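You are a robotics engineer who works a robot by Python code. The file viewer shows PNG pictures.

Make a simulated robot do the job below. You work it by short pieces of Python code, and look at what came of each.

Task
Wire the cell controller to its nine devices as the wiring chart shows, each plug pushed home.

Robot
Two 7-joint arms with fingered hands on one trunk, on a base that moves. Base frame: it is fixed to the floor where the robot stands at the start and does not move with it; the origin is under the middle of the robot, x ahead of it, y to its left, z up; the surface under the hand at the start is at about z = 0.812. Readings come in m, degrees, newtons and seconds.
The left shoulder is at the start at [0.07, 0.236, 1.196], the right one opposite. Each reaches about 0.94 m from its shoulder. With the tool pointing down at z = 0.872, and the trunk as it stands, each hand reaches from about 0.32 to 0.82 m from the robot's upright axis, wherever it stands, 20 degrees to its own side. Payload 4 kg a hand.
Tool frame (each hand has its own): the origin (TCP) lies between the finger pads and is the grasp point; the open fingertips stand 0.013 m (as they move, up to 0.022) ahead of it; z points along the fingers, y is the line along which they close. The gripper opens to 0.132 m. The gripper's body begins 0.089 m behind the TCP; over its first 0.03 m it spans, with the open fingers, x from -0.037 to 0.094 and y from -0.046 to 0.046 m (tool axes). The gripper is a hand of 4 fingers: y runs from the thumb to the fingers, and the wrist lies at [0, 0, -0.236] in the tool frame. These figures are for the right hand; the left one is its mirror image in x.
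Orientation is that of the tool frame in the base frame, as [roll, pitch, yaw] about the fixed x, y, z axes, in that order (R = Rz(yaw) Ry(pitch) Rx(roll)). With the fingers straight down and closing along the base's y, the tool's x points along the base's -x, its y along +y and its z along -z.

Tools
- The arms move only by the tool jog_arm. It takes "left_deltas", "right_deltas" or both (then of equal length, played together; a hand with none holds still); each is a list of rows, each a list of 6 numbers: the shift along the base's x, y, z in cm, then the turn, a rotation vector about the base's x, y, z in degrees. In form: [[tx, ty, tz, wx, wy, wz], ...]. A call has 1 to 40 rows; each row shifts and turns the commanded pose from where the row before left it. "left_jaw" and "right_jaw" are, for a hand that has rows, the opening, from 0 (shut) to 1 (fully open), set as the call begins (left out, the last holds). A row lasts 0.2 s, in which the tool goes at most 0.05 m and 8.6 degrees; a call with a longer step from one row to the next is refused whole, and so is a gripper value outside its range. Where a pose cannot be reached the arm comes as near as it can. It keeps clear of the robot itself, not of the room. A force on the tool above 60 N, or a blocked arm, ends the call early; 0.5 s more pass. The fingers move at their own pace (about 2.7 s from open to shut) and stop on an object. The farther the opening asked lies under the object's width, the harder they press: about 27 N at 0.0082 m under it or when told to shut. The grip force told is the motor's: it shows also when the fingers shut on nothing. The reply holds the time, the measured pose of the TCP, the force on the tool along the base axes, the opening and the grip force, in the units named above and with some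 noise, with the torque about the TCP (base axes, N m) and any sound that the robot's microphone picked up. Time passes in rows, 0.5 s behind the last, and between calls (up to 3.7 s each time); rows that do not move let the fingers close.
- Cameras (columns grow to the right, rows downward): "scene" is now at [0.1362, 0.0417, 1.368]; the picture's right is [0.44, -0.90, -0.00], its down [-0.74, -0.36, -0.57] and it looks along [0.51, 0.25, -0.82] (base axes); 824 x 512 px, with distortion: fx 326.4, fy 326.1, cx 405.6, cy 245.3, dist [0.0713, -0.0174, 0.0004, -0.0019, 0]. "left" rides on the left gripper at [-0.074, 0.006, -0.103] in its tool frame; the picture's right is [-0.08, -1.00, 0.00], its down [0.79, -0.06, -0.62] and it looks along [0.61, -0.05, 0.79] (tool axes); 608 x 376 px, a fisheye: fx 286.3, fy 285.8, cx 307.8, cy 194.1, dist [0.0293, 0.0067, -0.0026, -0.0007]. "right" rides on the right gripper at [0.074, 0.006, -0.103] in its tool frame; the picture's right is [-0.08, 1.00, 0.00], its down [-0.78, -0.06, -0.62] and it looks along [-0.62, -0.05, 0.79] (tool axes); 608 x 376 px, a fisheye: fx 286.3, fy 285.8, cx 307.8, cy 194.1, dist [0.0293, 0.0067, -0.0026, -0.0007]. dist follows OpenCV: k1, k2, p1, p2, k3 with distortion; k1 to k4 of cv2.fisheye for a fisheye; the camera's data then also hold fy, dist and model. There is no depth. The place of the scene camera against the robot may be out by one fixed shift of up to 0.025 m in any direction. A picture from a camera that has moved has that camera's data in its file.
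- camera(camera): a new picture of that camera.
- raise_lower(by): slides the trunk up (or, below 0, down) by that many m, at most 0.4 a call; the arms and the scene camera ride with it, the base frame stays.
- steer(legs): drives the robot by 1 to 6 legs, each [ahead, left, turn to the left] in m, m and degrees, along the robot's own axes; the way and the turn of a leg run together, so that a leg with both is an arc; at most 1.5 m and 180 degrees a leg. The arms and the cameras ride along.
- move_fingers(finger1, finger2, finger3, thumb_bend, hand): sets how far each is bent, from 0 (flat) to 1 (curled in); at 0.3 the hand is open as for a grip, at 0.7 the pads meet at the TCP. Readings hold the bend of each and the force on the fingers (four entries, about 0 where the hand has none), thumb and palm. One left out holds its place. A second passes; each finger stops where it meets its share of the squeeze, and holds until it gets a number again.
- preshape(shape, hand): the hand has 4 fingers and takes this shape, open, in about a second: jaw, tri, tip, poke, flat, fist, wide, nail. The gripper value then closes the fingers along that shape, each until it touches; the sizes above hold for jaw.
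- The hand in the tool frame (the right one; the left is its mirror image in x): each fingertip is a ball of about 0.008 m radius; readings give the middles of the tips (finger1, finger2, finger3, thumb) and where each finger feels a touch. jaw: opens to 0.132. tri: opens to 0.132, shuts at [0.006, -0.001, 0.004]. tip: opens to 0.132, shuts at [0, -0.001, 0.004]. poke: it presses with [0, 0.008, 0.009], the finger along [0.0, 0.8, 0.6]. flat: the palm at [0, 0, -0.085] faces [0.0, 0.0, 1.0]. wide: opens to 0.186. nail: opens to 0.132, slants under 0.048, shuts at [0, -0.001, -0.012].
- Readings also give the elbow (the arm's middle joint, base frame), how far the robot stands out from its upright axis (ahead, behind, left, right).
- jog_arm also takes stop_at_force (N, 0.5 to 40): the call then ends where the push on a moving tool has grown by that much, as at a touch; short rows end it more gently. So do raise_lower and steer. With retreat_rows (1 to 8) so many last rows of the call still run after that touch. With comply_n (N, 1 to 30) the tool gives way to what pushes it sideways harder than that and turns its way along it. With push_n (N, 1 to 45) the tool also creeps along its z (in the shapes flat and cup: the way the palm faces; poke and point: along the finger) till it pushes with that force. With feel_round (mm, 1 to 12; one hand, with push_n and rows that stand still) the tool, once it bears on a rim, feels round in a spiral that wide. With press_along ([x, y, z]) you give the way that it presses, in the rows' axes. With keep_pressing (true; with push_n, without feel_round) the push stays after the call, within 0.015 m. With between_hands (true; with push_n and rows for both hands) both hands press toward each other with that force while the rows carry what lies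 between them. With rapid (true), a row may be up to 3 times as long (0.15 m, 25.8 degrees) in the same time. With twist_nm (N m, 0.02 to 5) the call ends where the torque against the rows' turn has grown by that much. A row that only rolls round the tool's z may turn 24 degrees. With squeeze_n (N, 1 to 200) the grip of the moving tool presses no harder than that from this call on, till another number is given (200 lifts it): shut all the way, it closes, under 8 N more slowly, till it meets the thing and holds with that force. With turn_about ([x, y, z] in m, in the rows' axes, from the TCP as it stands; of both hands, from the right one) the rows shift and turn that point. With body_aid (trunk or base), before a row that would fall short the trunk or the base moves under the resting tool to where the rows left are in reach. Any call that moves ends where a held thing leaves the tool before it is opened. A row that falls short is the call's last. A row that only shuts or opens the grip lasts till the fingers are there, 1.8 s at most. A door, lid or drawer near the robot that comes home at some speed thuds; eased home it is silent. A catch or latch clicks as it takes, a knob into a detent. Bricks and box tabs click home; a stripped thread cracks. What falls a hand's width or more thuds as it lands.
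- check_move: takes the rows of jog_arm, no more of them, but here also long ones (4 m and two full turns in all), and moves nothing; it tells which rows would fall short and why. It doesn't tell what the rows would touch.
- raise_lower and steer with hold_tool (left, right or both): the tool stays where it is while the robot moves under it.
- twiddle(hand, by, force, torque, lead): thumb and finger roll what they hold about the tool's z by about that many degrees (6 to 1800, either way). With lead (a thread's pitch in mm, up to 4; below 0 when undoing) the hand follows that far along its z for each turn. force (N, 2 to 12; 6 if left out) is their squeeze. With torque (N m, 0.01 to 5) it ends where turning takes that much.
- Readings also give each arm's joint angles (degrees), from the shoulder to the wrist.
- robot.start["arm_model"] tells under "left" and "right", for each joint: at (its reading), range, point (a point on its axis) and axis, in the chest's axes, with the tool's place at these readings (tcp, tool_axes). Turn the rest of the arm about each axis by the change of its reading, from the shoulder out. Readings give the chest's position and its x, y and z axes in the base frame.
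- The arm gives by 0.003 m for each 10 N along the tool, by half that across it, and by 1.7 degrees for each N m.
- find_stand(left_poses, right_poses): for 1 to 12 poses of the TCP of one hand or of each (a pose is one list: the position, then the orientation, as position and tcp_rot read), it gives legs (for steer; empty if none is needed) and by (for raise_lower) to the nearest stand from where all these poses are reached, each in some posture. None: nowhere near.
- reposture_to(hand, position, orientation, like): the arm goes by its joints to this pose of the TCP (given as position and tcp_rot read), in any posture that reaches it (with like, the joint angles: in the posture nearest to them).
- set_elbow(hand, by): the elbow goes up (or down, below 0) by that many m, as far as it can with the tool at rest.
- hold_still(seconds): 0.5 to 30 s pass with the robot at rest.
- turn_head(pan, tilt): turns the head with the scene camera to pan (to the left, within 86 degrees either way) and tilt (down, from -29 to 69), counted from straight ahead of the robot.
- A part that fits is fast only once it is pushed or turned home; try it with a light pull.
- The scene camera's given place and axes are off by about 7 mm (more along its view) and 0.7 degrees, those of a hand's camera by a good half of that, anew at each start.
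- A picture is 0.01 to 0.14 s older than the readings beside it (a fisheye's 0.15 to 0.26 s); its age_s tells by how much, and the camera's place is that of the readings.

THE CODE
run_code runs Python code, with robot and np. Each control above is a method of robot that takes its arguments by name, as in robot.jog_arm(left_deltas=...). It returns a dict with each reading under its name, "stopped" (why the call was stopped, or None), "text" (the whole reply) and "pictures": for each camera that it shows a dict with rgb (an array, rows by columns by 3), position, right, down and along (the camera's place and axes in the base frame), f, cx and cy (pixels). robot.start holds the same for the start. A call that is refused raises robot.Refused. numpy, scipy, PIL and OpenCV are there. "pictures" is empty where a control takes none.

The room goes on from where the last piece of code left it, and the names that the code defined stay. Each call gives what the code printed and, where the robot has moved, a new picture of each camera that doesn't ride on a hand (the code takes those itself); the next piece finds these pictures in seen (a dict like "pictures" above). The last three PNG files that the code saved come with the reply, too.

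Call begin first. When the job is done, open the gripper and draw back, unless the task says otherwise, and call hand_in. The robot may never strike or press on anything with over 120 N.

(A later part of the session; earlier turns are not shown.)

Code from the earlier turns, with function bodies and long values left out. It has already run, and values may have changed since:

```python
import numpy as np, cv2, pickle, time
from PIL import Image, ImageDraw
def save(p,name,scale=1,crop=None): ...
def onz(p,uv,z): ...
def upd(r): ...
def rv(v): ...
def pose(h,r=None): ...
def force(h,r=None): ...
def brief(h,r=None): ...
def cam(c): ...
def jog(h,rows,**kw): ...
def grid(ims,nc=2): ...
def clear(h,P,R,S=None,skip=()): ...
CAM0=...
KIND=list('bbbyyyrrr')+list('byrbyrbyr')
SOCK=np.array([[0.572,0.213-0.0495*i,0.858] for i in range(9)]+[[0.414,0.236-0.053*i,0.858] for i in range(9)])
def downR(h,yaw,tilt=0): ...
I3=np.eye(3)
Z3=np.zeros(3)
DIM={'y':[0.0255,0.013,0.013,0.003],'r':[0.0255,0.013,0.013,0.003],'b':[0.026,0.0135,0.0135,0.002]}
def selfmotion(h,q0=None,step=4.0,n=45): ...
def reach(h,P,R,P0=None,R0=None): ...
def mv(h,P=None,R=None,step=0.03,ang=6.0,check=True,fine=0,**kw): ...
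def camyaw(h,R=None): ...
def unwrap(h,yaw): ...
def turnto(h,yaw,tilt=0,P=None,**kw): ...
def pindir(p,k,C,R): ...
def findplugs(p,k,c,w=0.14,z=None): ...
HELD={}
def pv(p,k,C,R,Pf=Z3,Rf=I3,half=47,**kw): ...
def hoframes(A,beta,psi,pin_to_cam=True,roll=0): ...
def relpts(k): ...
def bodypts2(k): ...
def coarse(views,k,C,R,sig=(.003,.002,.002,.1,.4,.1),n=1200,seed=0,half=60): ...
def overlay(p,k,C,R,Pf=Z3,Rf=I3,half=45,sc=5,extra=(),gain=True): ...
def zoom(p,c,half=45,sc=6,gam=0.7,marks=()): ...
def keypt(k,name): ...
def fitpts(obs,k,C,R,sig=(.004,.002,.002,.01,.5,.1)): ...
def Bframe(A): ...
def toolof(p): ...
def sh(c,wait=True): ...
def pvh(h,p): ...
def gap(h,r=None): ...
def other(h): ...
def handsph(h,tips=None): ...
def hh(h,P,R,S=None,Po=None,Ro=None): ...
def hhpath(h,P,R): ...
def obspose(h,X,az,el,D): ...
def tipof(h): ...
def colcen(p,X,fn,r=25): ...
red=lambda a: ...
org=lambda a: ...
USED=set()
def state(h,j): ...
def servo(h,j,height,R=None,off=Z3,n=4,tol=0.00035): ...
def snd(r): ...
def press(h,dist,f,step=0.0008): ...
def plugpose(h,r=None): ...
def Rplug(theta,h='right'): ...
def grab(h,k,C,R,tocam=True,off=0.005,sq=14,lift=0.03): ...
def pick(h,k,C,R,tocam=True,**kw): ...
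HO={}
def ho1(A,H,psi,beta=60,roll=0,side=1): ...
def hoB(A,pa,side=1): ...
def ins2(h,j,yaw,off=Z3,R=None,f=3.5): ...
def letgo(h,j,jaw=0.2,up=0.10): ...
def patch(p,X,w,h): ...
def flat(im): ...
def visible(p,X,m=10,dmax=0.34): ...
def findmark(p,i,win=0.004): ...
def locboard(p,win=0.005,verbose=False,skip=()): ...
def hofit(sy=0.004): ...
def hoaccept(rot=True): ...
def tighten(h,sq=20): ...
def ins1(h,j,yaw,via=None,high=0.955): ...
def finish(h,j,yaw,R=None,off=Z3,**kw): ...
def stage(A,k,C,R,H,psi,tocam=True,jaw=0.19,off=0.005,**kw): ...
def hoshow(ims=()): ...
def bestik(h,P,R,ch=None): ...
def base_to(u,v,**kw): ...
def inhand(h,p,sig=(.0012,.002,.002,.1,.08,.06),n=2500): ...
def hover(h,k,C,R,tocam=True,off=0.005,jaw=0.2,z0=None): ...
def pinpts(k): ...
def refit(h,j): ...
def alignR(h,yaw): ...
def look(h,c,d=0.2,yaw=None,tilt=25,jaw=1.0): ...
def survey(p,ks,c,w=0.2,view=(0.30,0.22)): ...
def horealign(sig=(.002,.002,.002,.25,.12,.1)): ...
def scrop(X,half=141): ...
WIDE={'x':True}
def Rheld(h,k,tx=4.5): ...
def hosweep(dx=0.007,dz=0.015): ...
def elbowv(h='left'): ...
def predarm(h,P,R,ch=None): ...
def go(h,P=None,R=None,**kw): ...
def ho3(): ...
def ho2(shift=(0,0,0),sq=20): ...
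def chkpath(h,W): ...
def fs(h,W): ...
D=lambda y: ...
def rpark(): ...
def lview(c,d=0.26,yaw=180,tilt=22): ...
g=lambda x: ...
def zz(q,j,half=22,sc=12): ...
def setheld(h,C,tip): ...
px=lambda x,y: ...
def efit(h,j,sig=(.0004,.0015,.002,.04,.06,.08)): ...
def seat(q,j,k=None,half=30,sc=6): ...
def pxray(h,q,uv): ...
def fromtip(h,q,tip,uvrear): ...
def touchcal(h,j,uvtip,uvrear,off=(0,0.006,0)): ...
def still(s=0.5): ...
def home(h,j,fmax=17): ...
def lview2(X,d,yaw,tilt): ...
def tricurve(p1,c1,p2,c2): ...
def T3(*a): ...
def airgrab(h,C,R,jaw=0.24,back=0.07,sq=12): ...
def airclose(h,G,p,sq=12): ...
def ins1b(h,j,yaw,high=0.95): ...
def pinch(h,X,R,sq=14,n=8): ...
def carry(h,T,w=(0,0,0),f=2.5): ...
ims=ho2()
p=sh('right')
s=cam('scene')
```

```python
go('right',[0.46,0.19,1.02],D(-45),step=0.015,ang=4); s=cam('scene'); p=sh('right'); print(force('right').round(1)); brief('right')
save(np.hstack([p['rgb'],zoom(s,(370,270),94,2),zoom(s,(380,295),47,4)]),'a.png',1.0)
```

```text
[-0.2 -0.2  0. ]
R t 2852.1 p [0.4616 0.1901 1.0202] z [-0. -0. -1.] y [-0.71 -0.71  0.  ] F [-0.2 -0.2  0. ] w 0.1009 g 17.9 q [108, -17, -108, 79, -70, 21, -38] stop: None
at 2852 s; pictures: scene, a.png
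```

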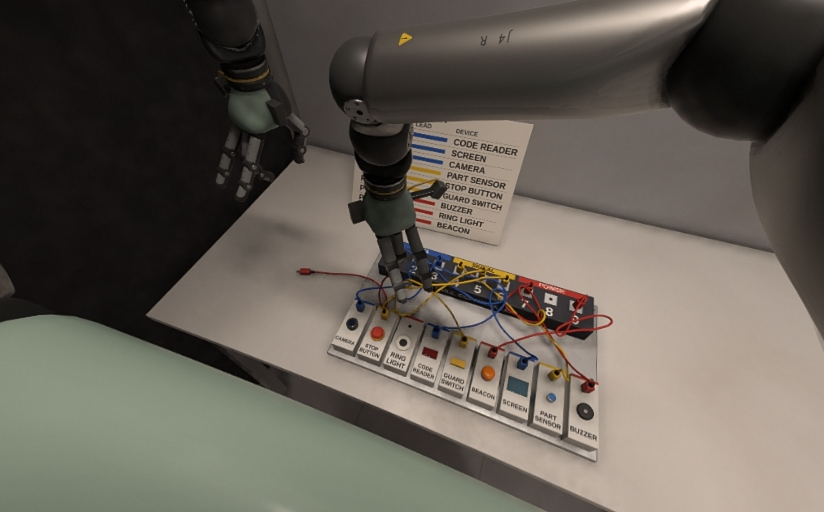

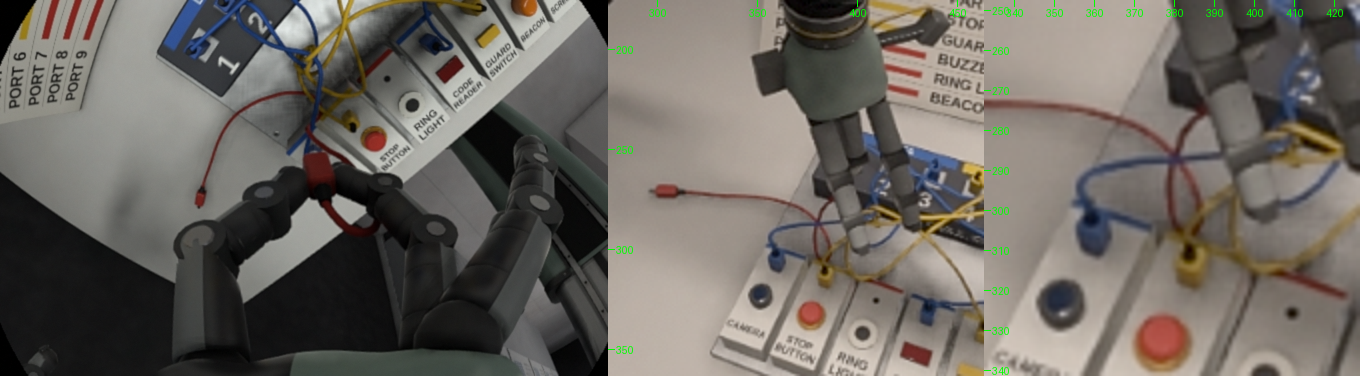

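```python
X=onz(p,(201,195),0.8065)[0]; print(X)
p=lview((X[0],X[1]),0.21,115,22); print(hh('left',*pose('left')))
F=survey(p,'r',(X[0],X[1]),0.14)
save(p,'b.png')
```

```text
[0.4751 0.4249 0.8065]
elbow 0.487
0.07505142039028659
r 0 [0.4749 0.4283 0.8065] 109 [(70, 0.09)] [47. 14.]
at 2856 s; pictures: scene, a.png, b.png
```

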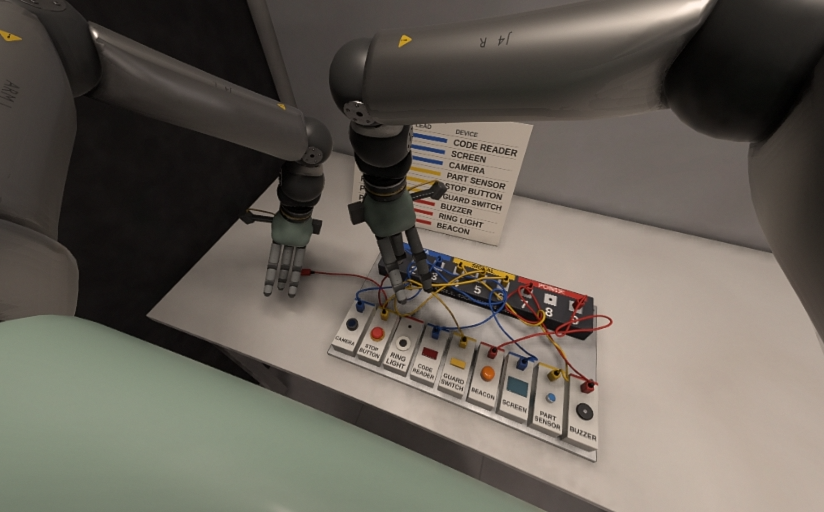

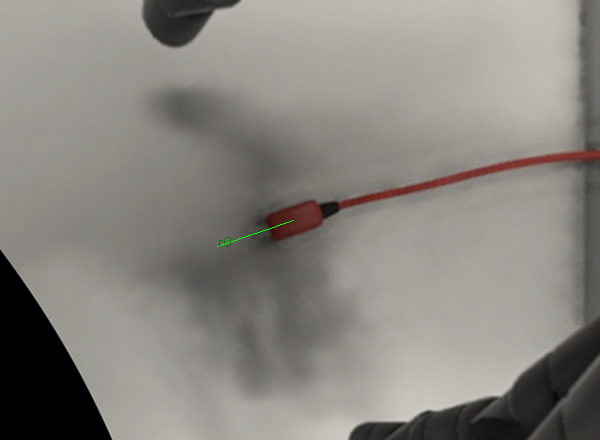

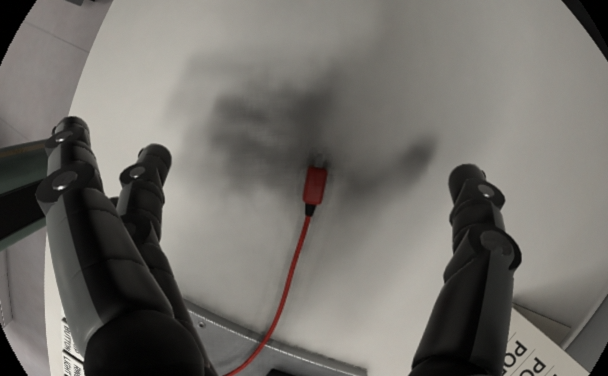

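```python
C,R=F['r'][0][:2]
C,R,p1=hover('left','r',C,R,True,jaw=0.17)
p2=grab('left','r',C,R,True)
r=carry('left',[0.49,0.49,0.90]); 
if not r['stopped']: r=carry('left',[0.49,0.50,1.00])
print(elbowv()); pr=sh('right'); s=cam('scene')
save(np.hstack([overlay(p2,*HELD['left'],*p2['tool'],half=47,sc=4),pr['rgb'],zoom(s,(340,260),94,2)]),'a.png',1.0)
```

```text
hover [0.4739 0.4292 0.8065] 109.3 moved [-0.001   0.0009  0.    ]
touch z 0.8149 xy err [0.0025 0.001 ] [0.0, 0.0, 0.1, 0.0, 0.4, 0.0]
grip 0.0262 [0.0, 11.7, 0.0, 0.1, 11.7, 0.0]
in hand [ 0.0046 -0.0003  0.0062] [-1.    0.01  0.04] [-0.04 -0.01 -1.  ] 
at [0.49  0.49  0.901] F [-0.1  0.5  0.1]  [] gap 0.0262
at [0.491 0.502 0.998] F [ 0.4 -0.1  0.4]  [] gap 0.0262
0.5760725713229164
at 2881 s; pictures: scene, a.png
```

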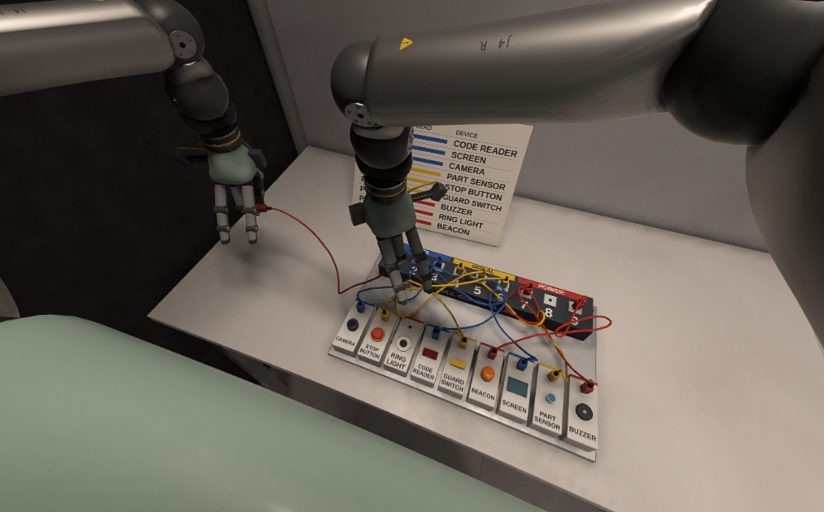

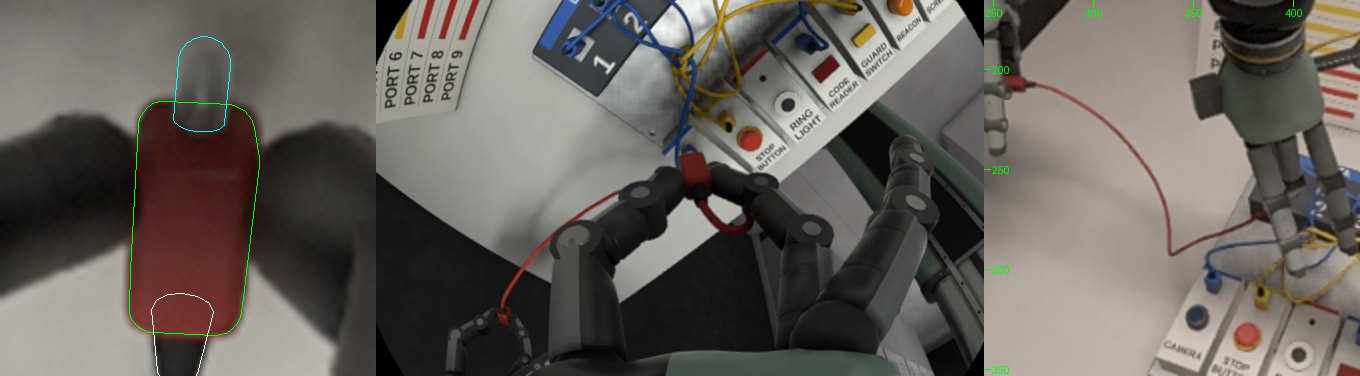

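```python
go('left',[0.50,0.44,1.03],step=0.015)
turnto('right',180,0,[0.42,0.15,1.0],step=0.015,ang=4); print(force('right').round(1),force('left').round(1))
ims=ins1('right',11,180,via=[[0.415,0.14,0.98]]); print(force('left').round(1))
s=cam('scene')
save(np.hstack(ims+[zoom(s,(370,290),94,2)]),'a.png',1.0)
```

```text
[0.7 0.8 0. ] [-0.4 -0.7 -0.6]
holds [0.0001 0.0018 0.0099] [ 0.031 -0.108  0.994] [ 0.031 -0.994 -0.109] board 4
F [ 0.2 -0.6  0.3]
[-0.2  0.2 -0.6]
at 2902 s; pictures: scene, a.png
```

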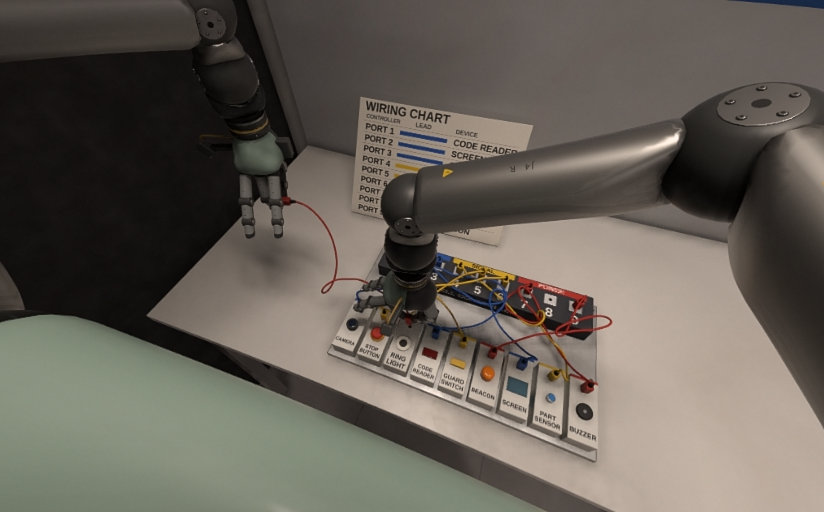

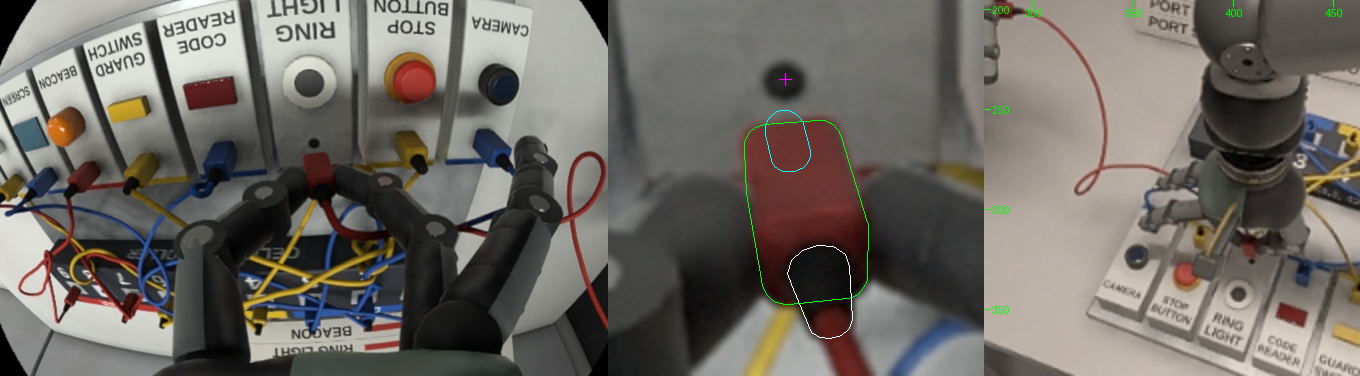

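```python
q,e=servo('right',11,0.004,alignR('right',180))
s=cam('scene')
save(np.hstack([zoom(q,SOCK[11]+[0,0,0.012],31,8),overlay(q,*HELD['right'],*q['tool'],half=31,sc=8,extra=[SOCK[11]]),zoom(s,SOCK[11]+[0,0,0.01],31,8)]),'a.png',1.0)
```

```text
servo [ 0.14 -0.68 12.27] 6.4 4
 servo [-0.31  0.99  4.51] 0.3 5
 servo [0.19 0.71 3.72] 0.0 5
 servo [ 0.07 -0.93  3.77] 0.0 5
at 2912 s; pictures: scene, a.png
```

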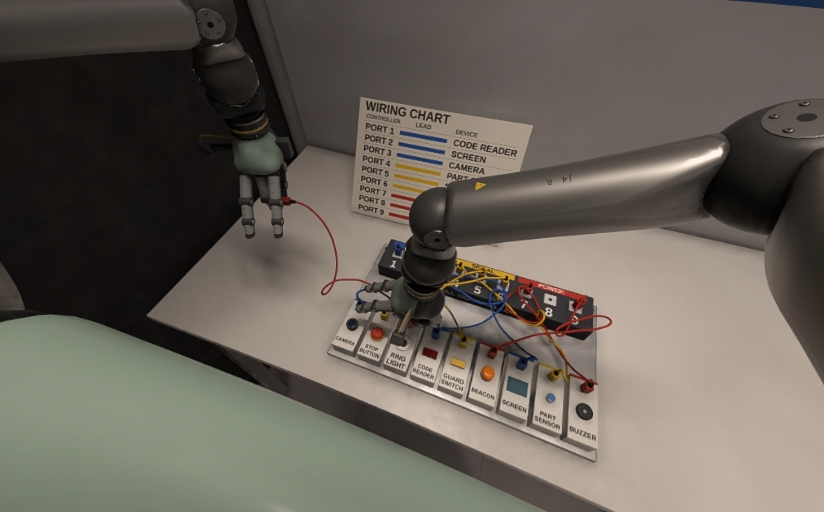

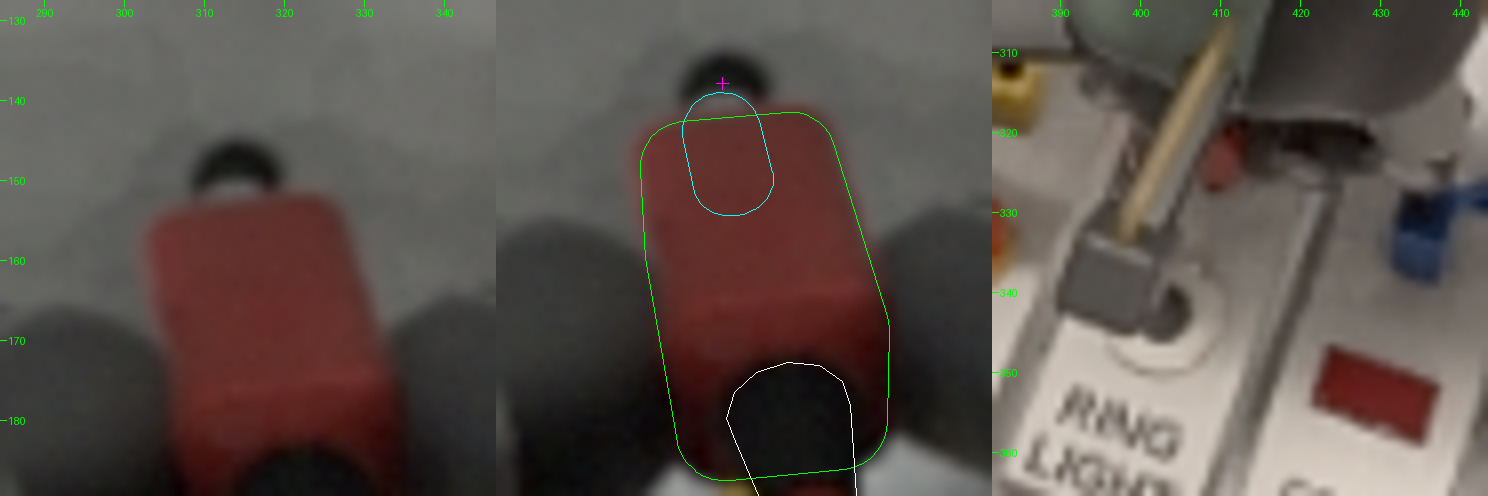

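```python
finish('right',11,180,jaw=0.18); print(HELD.keys(),USED)
```

```text
servo [ 0.01 -0.91  3.79] 0.2 5
 servo [0.09 0.22 2.52] 0.3 4
 press 5.9 mm F [-0.1 -0.6  0.4] stopped in row 9 (right hand): the force on the tool changed []
 tip [ 0.2  0.1 -2.8] [ 0.2 -0.7 -0.3] 3
  probe [ 0.4 -0.1 -3. ] [0.2 0.1 1.9]
  probe [-0.1 -0.  -4.3] [ 0.2 -0.6  4.9]
   [ 0.7  0.2 -5.7] [-0.1 -0.9  8.3] []
   [ 0.3  0.  -7.3] [ 0.5 -1.  11.9] []
   [  0.9  -0.  -11.4] [ 0.6 -1.6 10.8] ['heard: snap']
   [  1.1  -0.1 -11.8] [ 0.8 -2.7 14.4] []
released [] None
dict_keys(['left']) {0, 1, 2, 3, 4, 5, 6, 8, 9, 10, 11, 12, 13, 14, 15, 16, 17}
at 2943 s; pictures: scene, a.png
```

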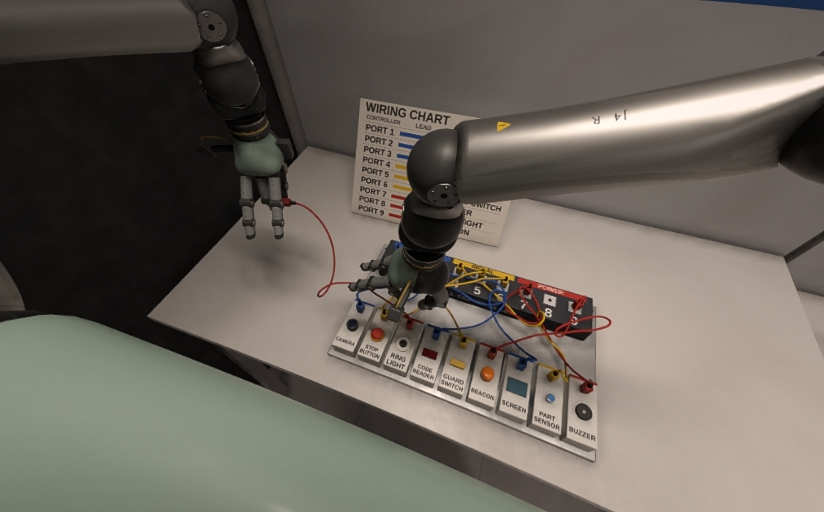

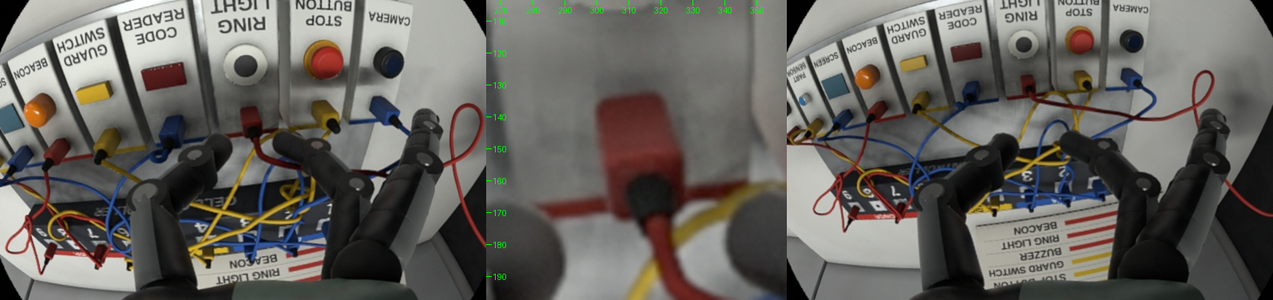

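```python
go('right',[0.42,0.08,1.03],D(180),step=0.015)
turnto('right',-60,0,[0.44,-0.03,1.08])
go('left',[0.51,0.38,1.10],step=0.015); print(force('left').round(1))
ims=ho1('left',[0.535,0.215,1.10],45); hoshow(); brief('left'); brief('right')
```

```text
[-0.3  0.1 -0.6]
A holds [ 0.0046 -0.0003  0.0062] [-1.   -0.01 -0.02] 
B at [  3.2   0.6 -21.6]
B sees shift [ 0.2  2.1 -1.3] turn [ 5.2 -1.3  2.4]
L t 2968.2 p [0.5348 0.2152 1.1012] z [-0.35 -0.35 -0.87] y [-0.71  0.7  -0.  ] F [-0.2  0.2  0.1] w 0.1022 g 11.5 q [118, 34, -127, 85, -69, 54, -86] stop: None
R t 2968.2 p [0.5142 0.1904 1.1132] z [ 0.63  0.61 -0.48] y [-0.35 -0.33 -0.88] F [0.1 0.  0.1] w 0.0329 g 0.0 q [111, 9, -116, 124, -27, -50, -37] stop: None
at 2968 s; pictures: scene, a.png
```

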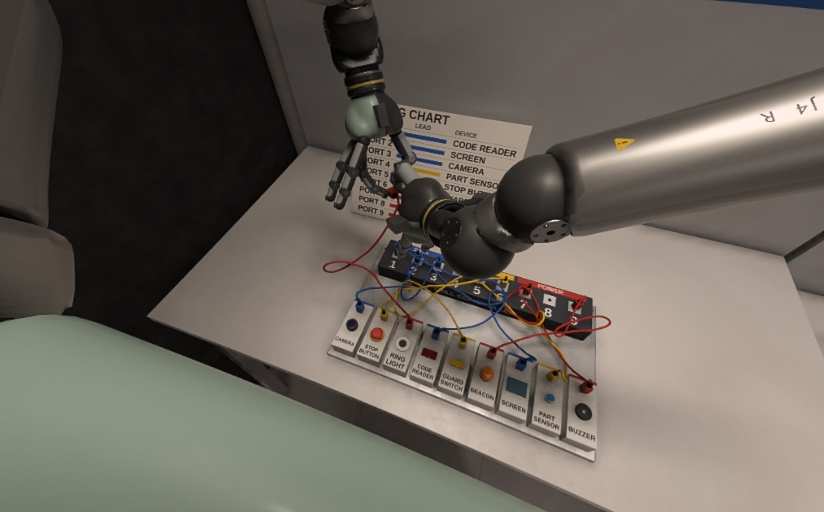

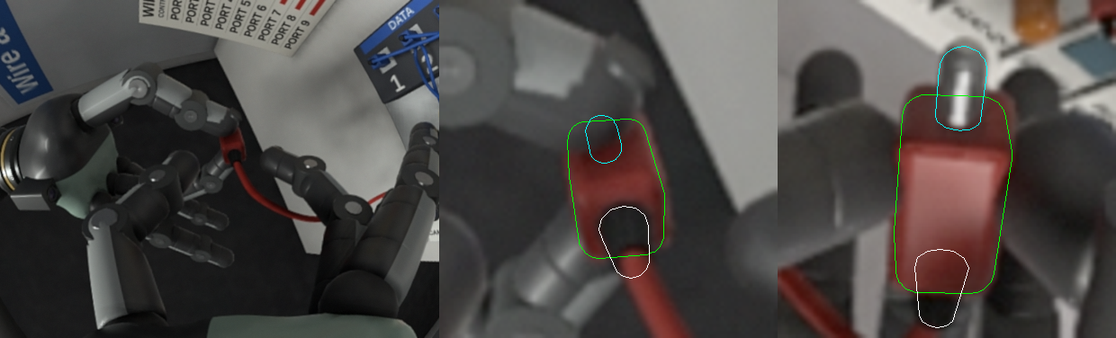

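```python
ims=ho2((0,0.001,0))
go('left',[0.50,0.42,1.14],downR('left',70))
p=sh('right'); s=cam('scene')
save(np.hstack([ims[0],p['rgb'],zoom(s,(380,270),94,2)]),'a.png',1.0)
```

```text
B grip 0.0274 [0.0, 18.1, 0.0, 0.1, 17.3, 0.1] [None, [0.0002, 0.0088, 0.0041], None, [-0.0003, -0.0064, 0.0026]] [ 0.3  0.2 -0. ]
B holds [0.0008 0.0001 0.0083] [ 0.04  -0.119  0.992] [ 0.05 -0.99 -0.12]
at 2985 s; pictures: scene, a.png
```

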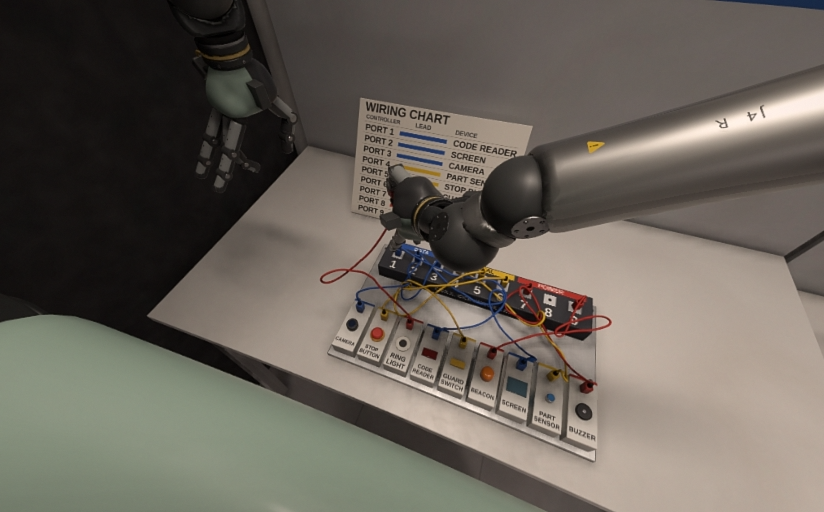

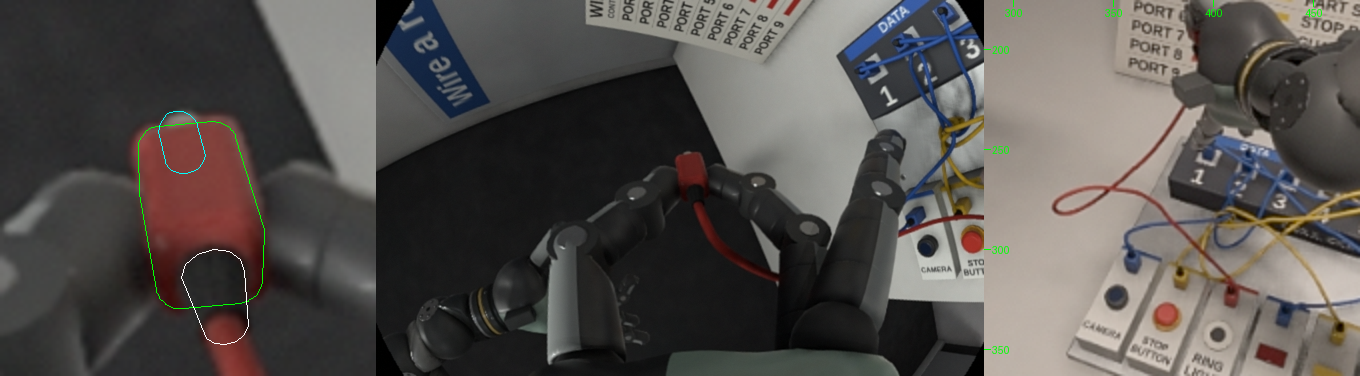

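```python
go('right',[0.52,0.04,1.07],D(-45),step=0.012,ang=4); print(force('right').round(1)); s1=cam('scene')
r=carry('right',[0.565,-0.09,0.99],[0,0,45]); p=sh('right'); s=cam('scene')
save(np.hstack([zoom(s1,(440,280),94,2),p['rgb'],zoom(s,(480,300),94,2)]),'a.png',1.0)
```

```text
[ 0.6 -0.4 -0.2]
at [ 0.565 -0.092  0.991] F [-0.3  0.3  0.3]  [] gap 0.0274
at 2997 s; pictures: scene, a.png
```

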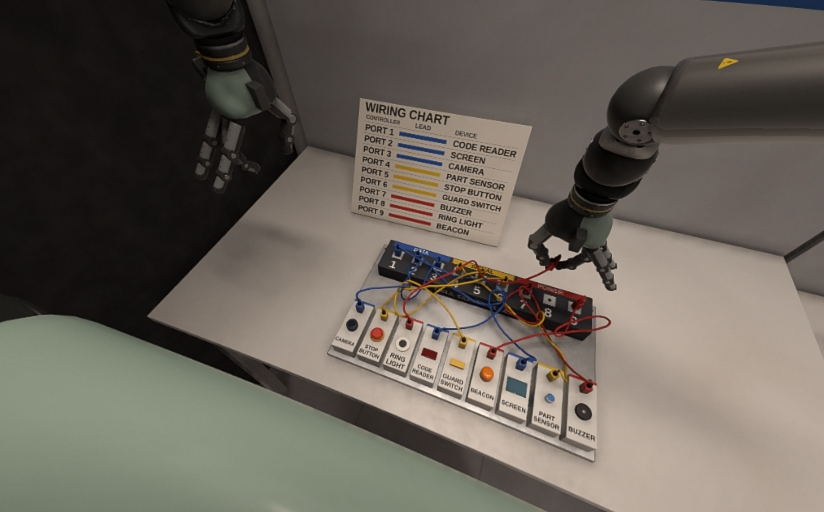

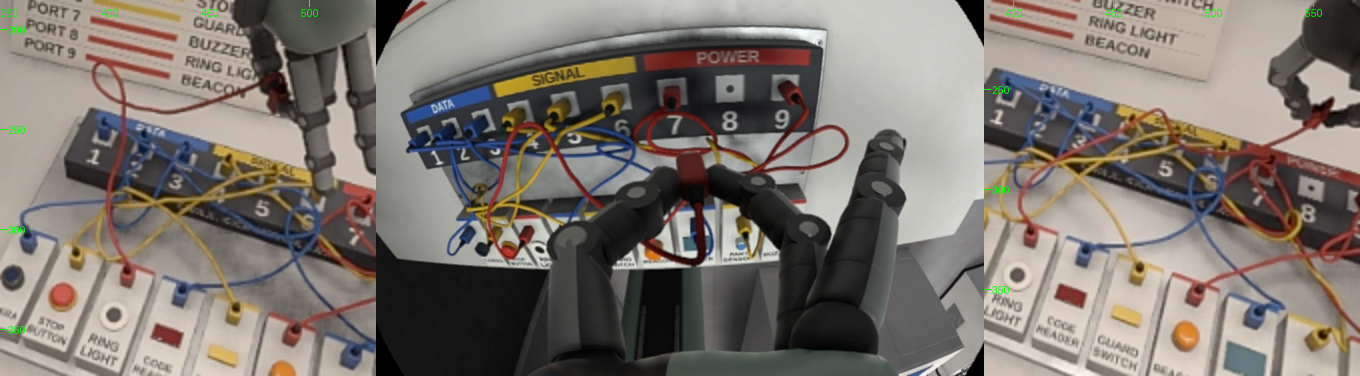

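```python
ims=ins1('right',7,0,via=[[0.568,-0.11,0.975]])
q,e=servo('right',7,0.004,alignR('right',0)); s=cam('scene')
save(np.hstack([q['rgb'],overlay(q,*HELD['right'],*q['tool'],half=31,sc=6,extra=[SOCK[7]])[:376] if False else cv2.resize(overlay(q,*HELD['right'],*q['tool'],half=31,sc=6,extra=[SOCK[7]]),(376,376)),zoom(s,SOCK[7]+[0,0,0.01],47,4)]),'a.png',1.1)
```

```text
holds [0.0002 0.0004 0.0096] [ 0.038 -0.101  0.994] [ 0.063 -0.993 -0.103] board 6
F [ 0.1 -0.1 -0.2]
 servo [-2.12 -0.54 11.06] 6.5 6
 servo [-0.   -0.23  4.88] 0.2 4
at 3006 s; pictures: scene, a.png
```

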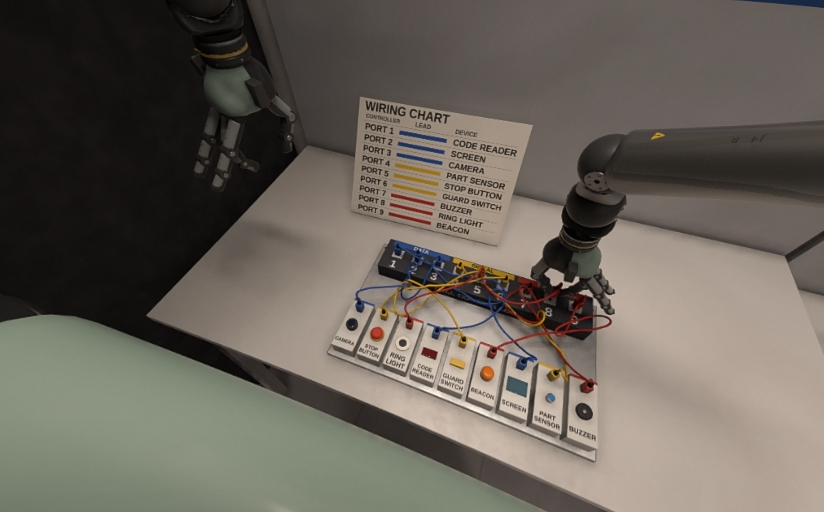

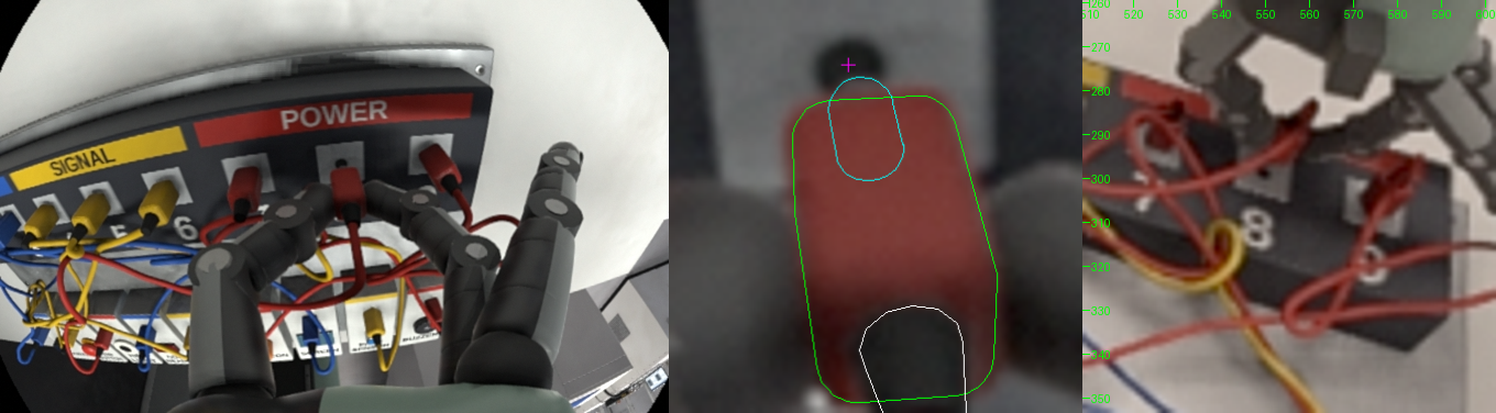

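```python
finish('right',7,0,jaw=0.17); print(HELD.keys(),USED)
```

```text
servo [0.19 0.26 4.13] 0.2 4
 press 6.9 mm F [-0.9  0.8  2.2]  []
 tip [ 0.2  0.2 -3.7] [-1.3  0.1  1.8] 4
   [-0.1  0.2 -5.9] [-0.4  0.1  4.6] []
   [-0.1  0.3 -7.4] [-1.1 -0.2  8. ] []
   [ 0.3  0.5 -8.5] [-1.9 -1.  11.3] []
   [  0.1   0.3 -12.3] [-2.3 -0.5 10.5] ['heard: snap']
   [ -0.7   0.2 -13.1] [-2.9 -0.5 14.4] []
released [] None
dict_keys([]) {0, 1, 2, 3, 4, 5, 6, 7, 8, 9, 10, 11, 12, 13, 14, 15, 16, 17}
at 3025 s; pictures: scene, a.png
```

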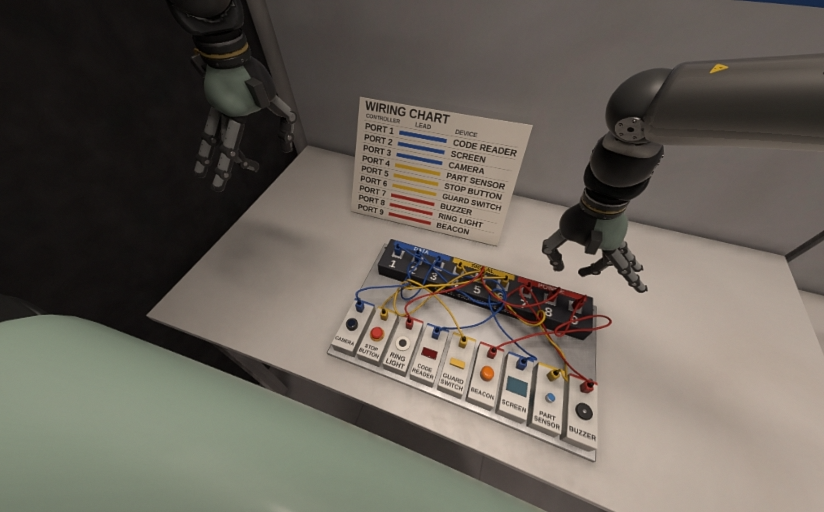

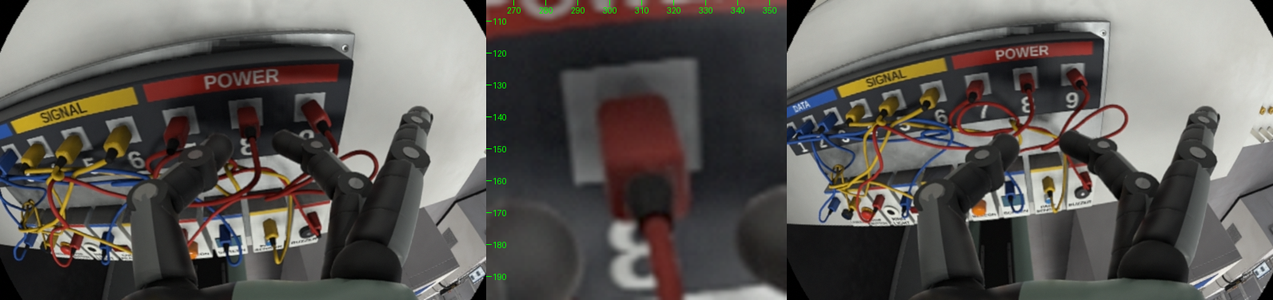

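```python
def viewpose(h,X,az,el=40,Dd=0.19,tilt=-35):
    R=downR(h,az,tilt); a,e=np.radians([az,el]); Cc=np.array(X)+Dd*np.array([np.cos(e)*np.cos(a),np.cos(e)*np.sin(a),np.sin(e)])
    return Cc-R@CAM0[h][0],R
go('right',[0.575,-0.135,1.0],D(0),step=0.015)
upd(robot.preshape(shape='jaw',hand='right'))
VV={}
for j,az in ((7,-40),(4,-55),(1,-65)):
    P,R=viewpose('right',SOCK[j]+[0,0,0.008],az,42,0.20); print(j,P.round(3),clear('right',P,R))
    try:
        go('right',P+[0,0,0.04],R,step=0.02); r=carry('right',P,f=2)
        q,n,c=locboard(sh('right')); VV[j]=q; print('marks',n,(c*1000).round(1))
        carry('right',P+[0,0,0.04],f=2)
    except RuntimeError as ex: print(ex)
save(np.hstack([v['rgb'] for v in VV.values()]),'a.png',0.85)
```

```text
7 [ 0.598 -0.144  0.958] (0.0417, 'cplugs', [0.023, 0.076, 0.005])
at [ 0.598 -0.145  0.958] F [-0.7  0.3  0.1]  [] gap 0.1503
marks 3 [ 0.7  0.5  1.7 -0.9  1.3 -0.8]
at [ 0.598 -0.145  0.998] F [ 0.4 -0.5  0.2]  [] gap 0.1503
4 [0.594 0.    0.958] (0.0416, 'cplugs', [0.023, 0.075, 0.006])
at [0.594 0.    0.96 ] F [ 0.  -0.2 -0.6]  [] gap 0.1503
marks 4 [ 1.  -0.2  0.2 -1.2  2.5 -2. ]
at [ 0.593 -0.001  0.998] F [-0.2 -0.   0.3]  [] gap 0.1503
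1 [0.59  0.147 0.958] (0.0484, 'cplugs', [0.023, 0.075, 0.006])
at [0.59  0.148 0.958] F [ 0.3 -0.1 -0.2]  [] gap 0.1503
marks 1 [ 1.2  1.1  0.7 -0.5  0.4  0.2]
at [0.59  0.147 0.999] F [-0.7  0.5 -0.6]  [] gap 0.1503
at 3050 s; pictures: scene, a.png
```

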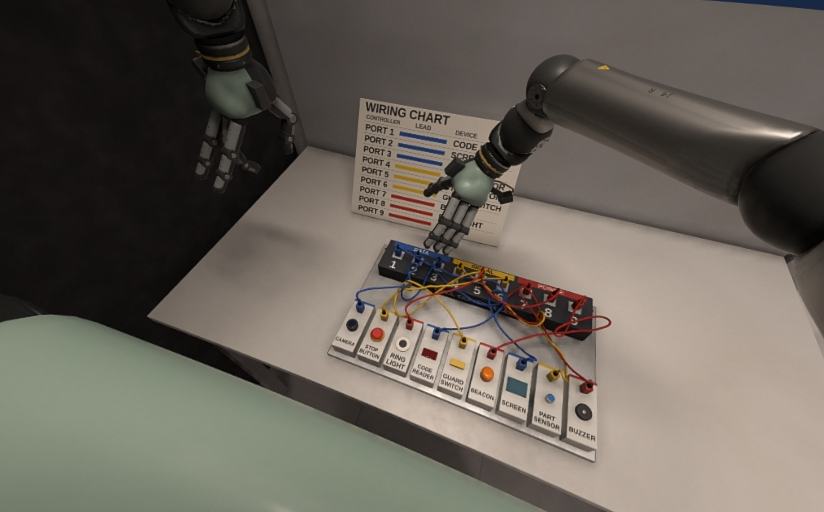

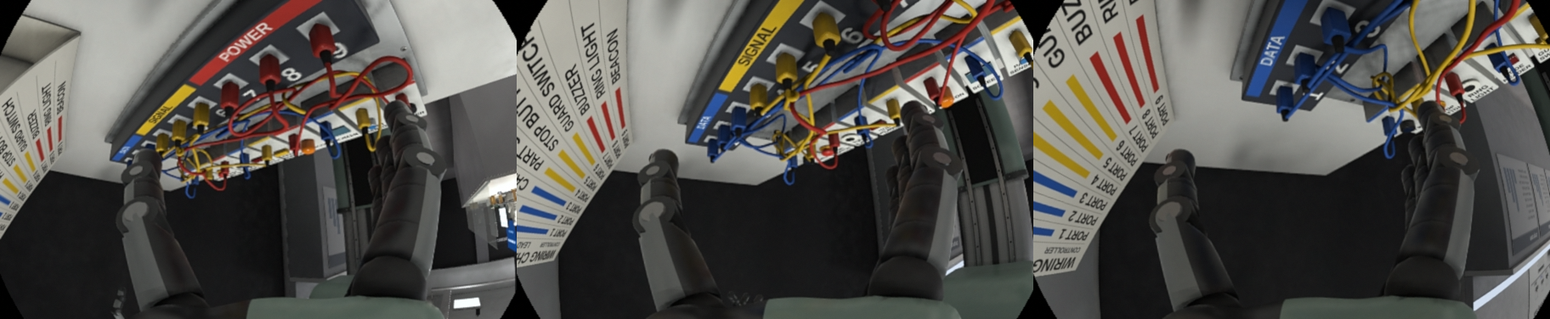

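```python
def seat2(q,j,half=24,sc=6):
    k=KIND[j]; best=None
    C0=SOCK[j]+[0,0,DIM[k][0]/2]
    # try a few rolls, keep the one whose silhouette matches best
    outs=[]
    R0=np.array([[0,0,-1.],[0,1,0],[1,0,0]]).T
    C1,R1=coarse([(q,Z3,I3)],k,C0,R0,sig=(.0003,.0003,.003,.6 if k!='b' else .05,.01,.01),n=1500,half=40)
    if k=='b':
        R0=R0@rv([90,0,0]) if WIDE['x'] else R0
        C1,R1=coarse([(q,Z3,I3)],k,C0,R0,sig=(.0003,.0003,.003,.05,.01,.01),n=1500,half=40)
    im=zoom(q,SOCK[j]+[0,0,0.012],half,sc,gam=0.6)
    im=np.array(im)[:,:,:3]; pi=Image.fromarray(im[::-1,::-1].copy()); ImageDraw.Draw(pi).text((4,4),'j%d dz %.1f'%(j,(C1[2]-C0[2])*1000),fill=(255,255,255))
    return np.array(pi),(C1-C0)*1000
ims=[]
for j in range(9):
    im,d=seat2(VV[3*(j//3)+1],j); ims.append(im); print(j,d.round(1))
save(grid(ims,5),'a.png',1.0)
```

```text
0 [-0.3 -0.2  1.7]
1 [-0.1 -0.   1.6]
2 [-0.3 -0.3  2.1]
3 [0.1 0.  1.8]
4 [-0.1 -0.1  1.9]
5 [-0.  -0.2  2.1]
6 [0.1 0.  3.1]
7 [ 0.  -0.1  1.6]
8 [-0.1 -0.1  1.2]
at 3050 s; pictures: a.png
```

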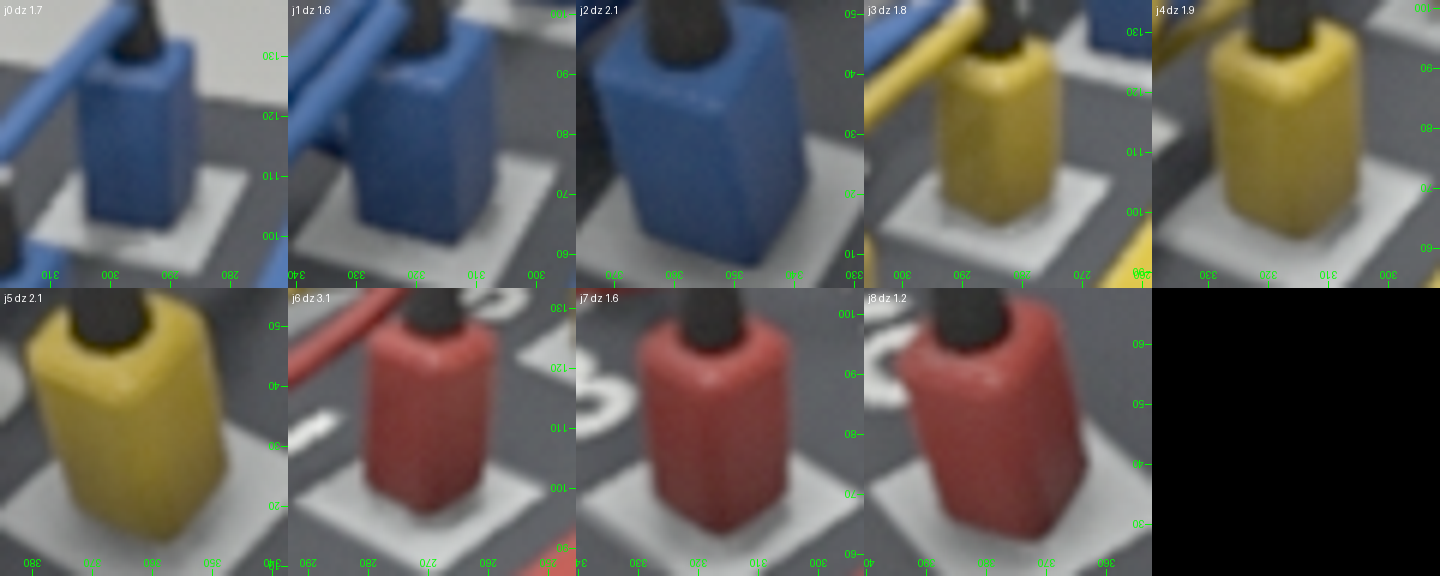

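```python
go('right',[0.58,0.0,1.0],step=0.02)
VL={}
for key,X,az,el,Dd,tilt in (('a',(SOCK[6]+SOCK[7])/2,-50,27,0.20,-42),('b',SOCK[6],-25,33,0.19,-35)):
    P,R=viewpose('right',X+[0,0,0.008],az,el,Dd,tilt); print(key,P.round(3),clear('right',P,R))
    try:
        go('right',P+[0,0,0.05],R,step=0.02); r=carry('right',P,f=2)
        q,n,c=locboard(sh('right')); VL[key]=q; print('marks',n,(c*1000).round(1))
        carry('right',P+[0,0,0.05],f=2)
    except RuntimeError as ex: print(str(ex)[:300])
ims=[]
for key,q in VL.items():
    for j in (5,6,7,8):
        im,d=seat2(q,j); ims.append(im); print(key,j,d.round(1))
save(grid(ims,4),'a.png',1.15)
```

```text
a [ 0.611 -0.142  0.93 ] (0.0098, 'cplugs', [0.023, 0.075, 0.006])
at [ 0.612 -0.139  0.931] F [ 0.1 -0.7  0. ]  [] gap 0.1503
marks 4 [ 0.7  0.7  2.5 -1.2  0.7 -0.8]
at [ 0.612 -0.143  0.982] F [-0.1 -0.4 -1. ]  [] gap 0.1503
b [ 0.61  -0.091  0.928] (0.0108, 'cplugs', [0.023, 0.075, 0.006])
fell short [ 0.0008  0.0303 -0.0028] [-2.6328 -3.4378 14.5952]
a 5 [-0.3 -0.1  1.6]
a 6 [0.1 0.  2.1]
a 7 [0.1 0.  1.5]
a 8 [-0.1 -0.2  1.1]
at 3062 s; pictures: scene, a.png
```

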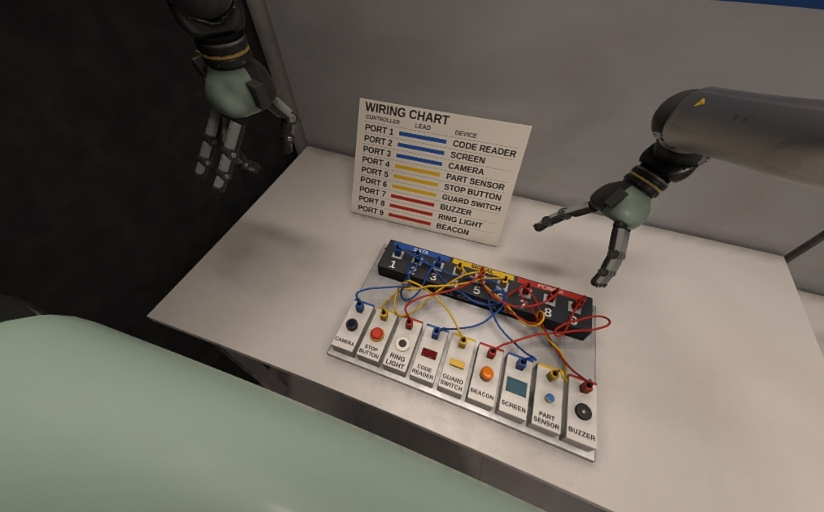

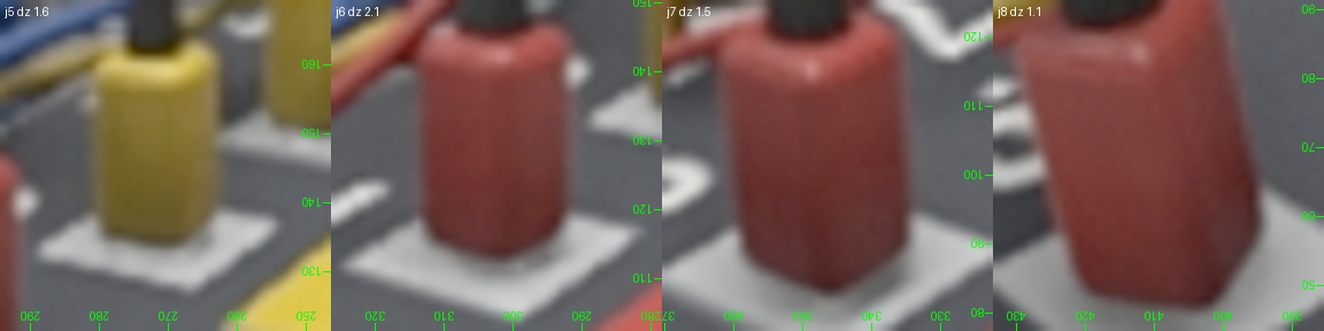

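```python
brief('right')
go('right',[0.585,-0.10,1.0],D(-20),step=0.02); upd(robot.preshape(shape='tip',hand='right'))
go('right',[SOCK[6][0],SOCK[6][1],0.97],D(0),jaw=0.15); jog('right',[[0]*6]*8,jaw=0.15)
r=carry('right',[SOCK[6][0],SOCK[6][1],0.925],f=2)
q,n,c=locboard(sh('right')); print(q['tool'][0]-SOCK[6],n)
s=cam('scene')
save(np.hstack([q['rgb'],zoom(q,SOCK[6]+[0,0,0.03],47,4,marks=[SOCK[6]+[0,0,0.0275]]),zoom(s,SOCK[6]+[0,0,0.02],47,4)]),'a.png',1.1)
```

```text
R t 3061.8 p [ 0.6096 -0.1211  0.9808] z [-0.48  0.41 -0.77] y [-0.64 -0.77 -0.01] F [-0.5  0.5  0.3] w 0.1314 g 0.1 q [97, 8, -146, 44, -53, 81, -96] stop: None
at [ 0.573 -0.078  0.925] F [ 0.3 -0.1 -0.4]  [] gap 0.0366
[ 0.0003 -0.0004  0.0674] 8
at 3072 s; pictures: scene, a.png
```

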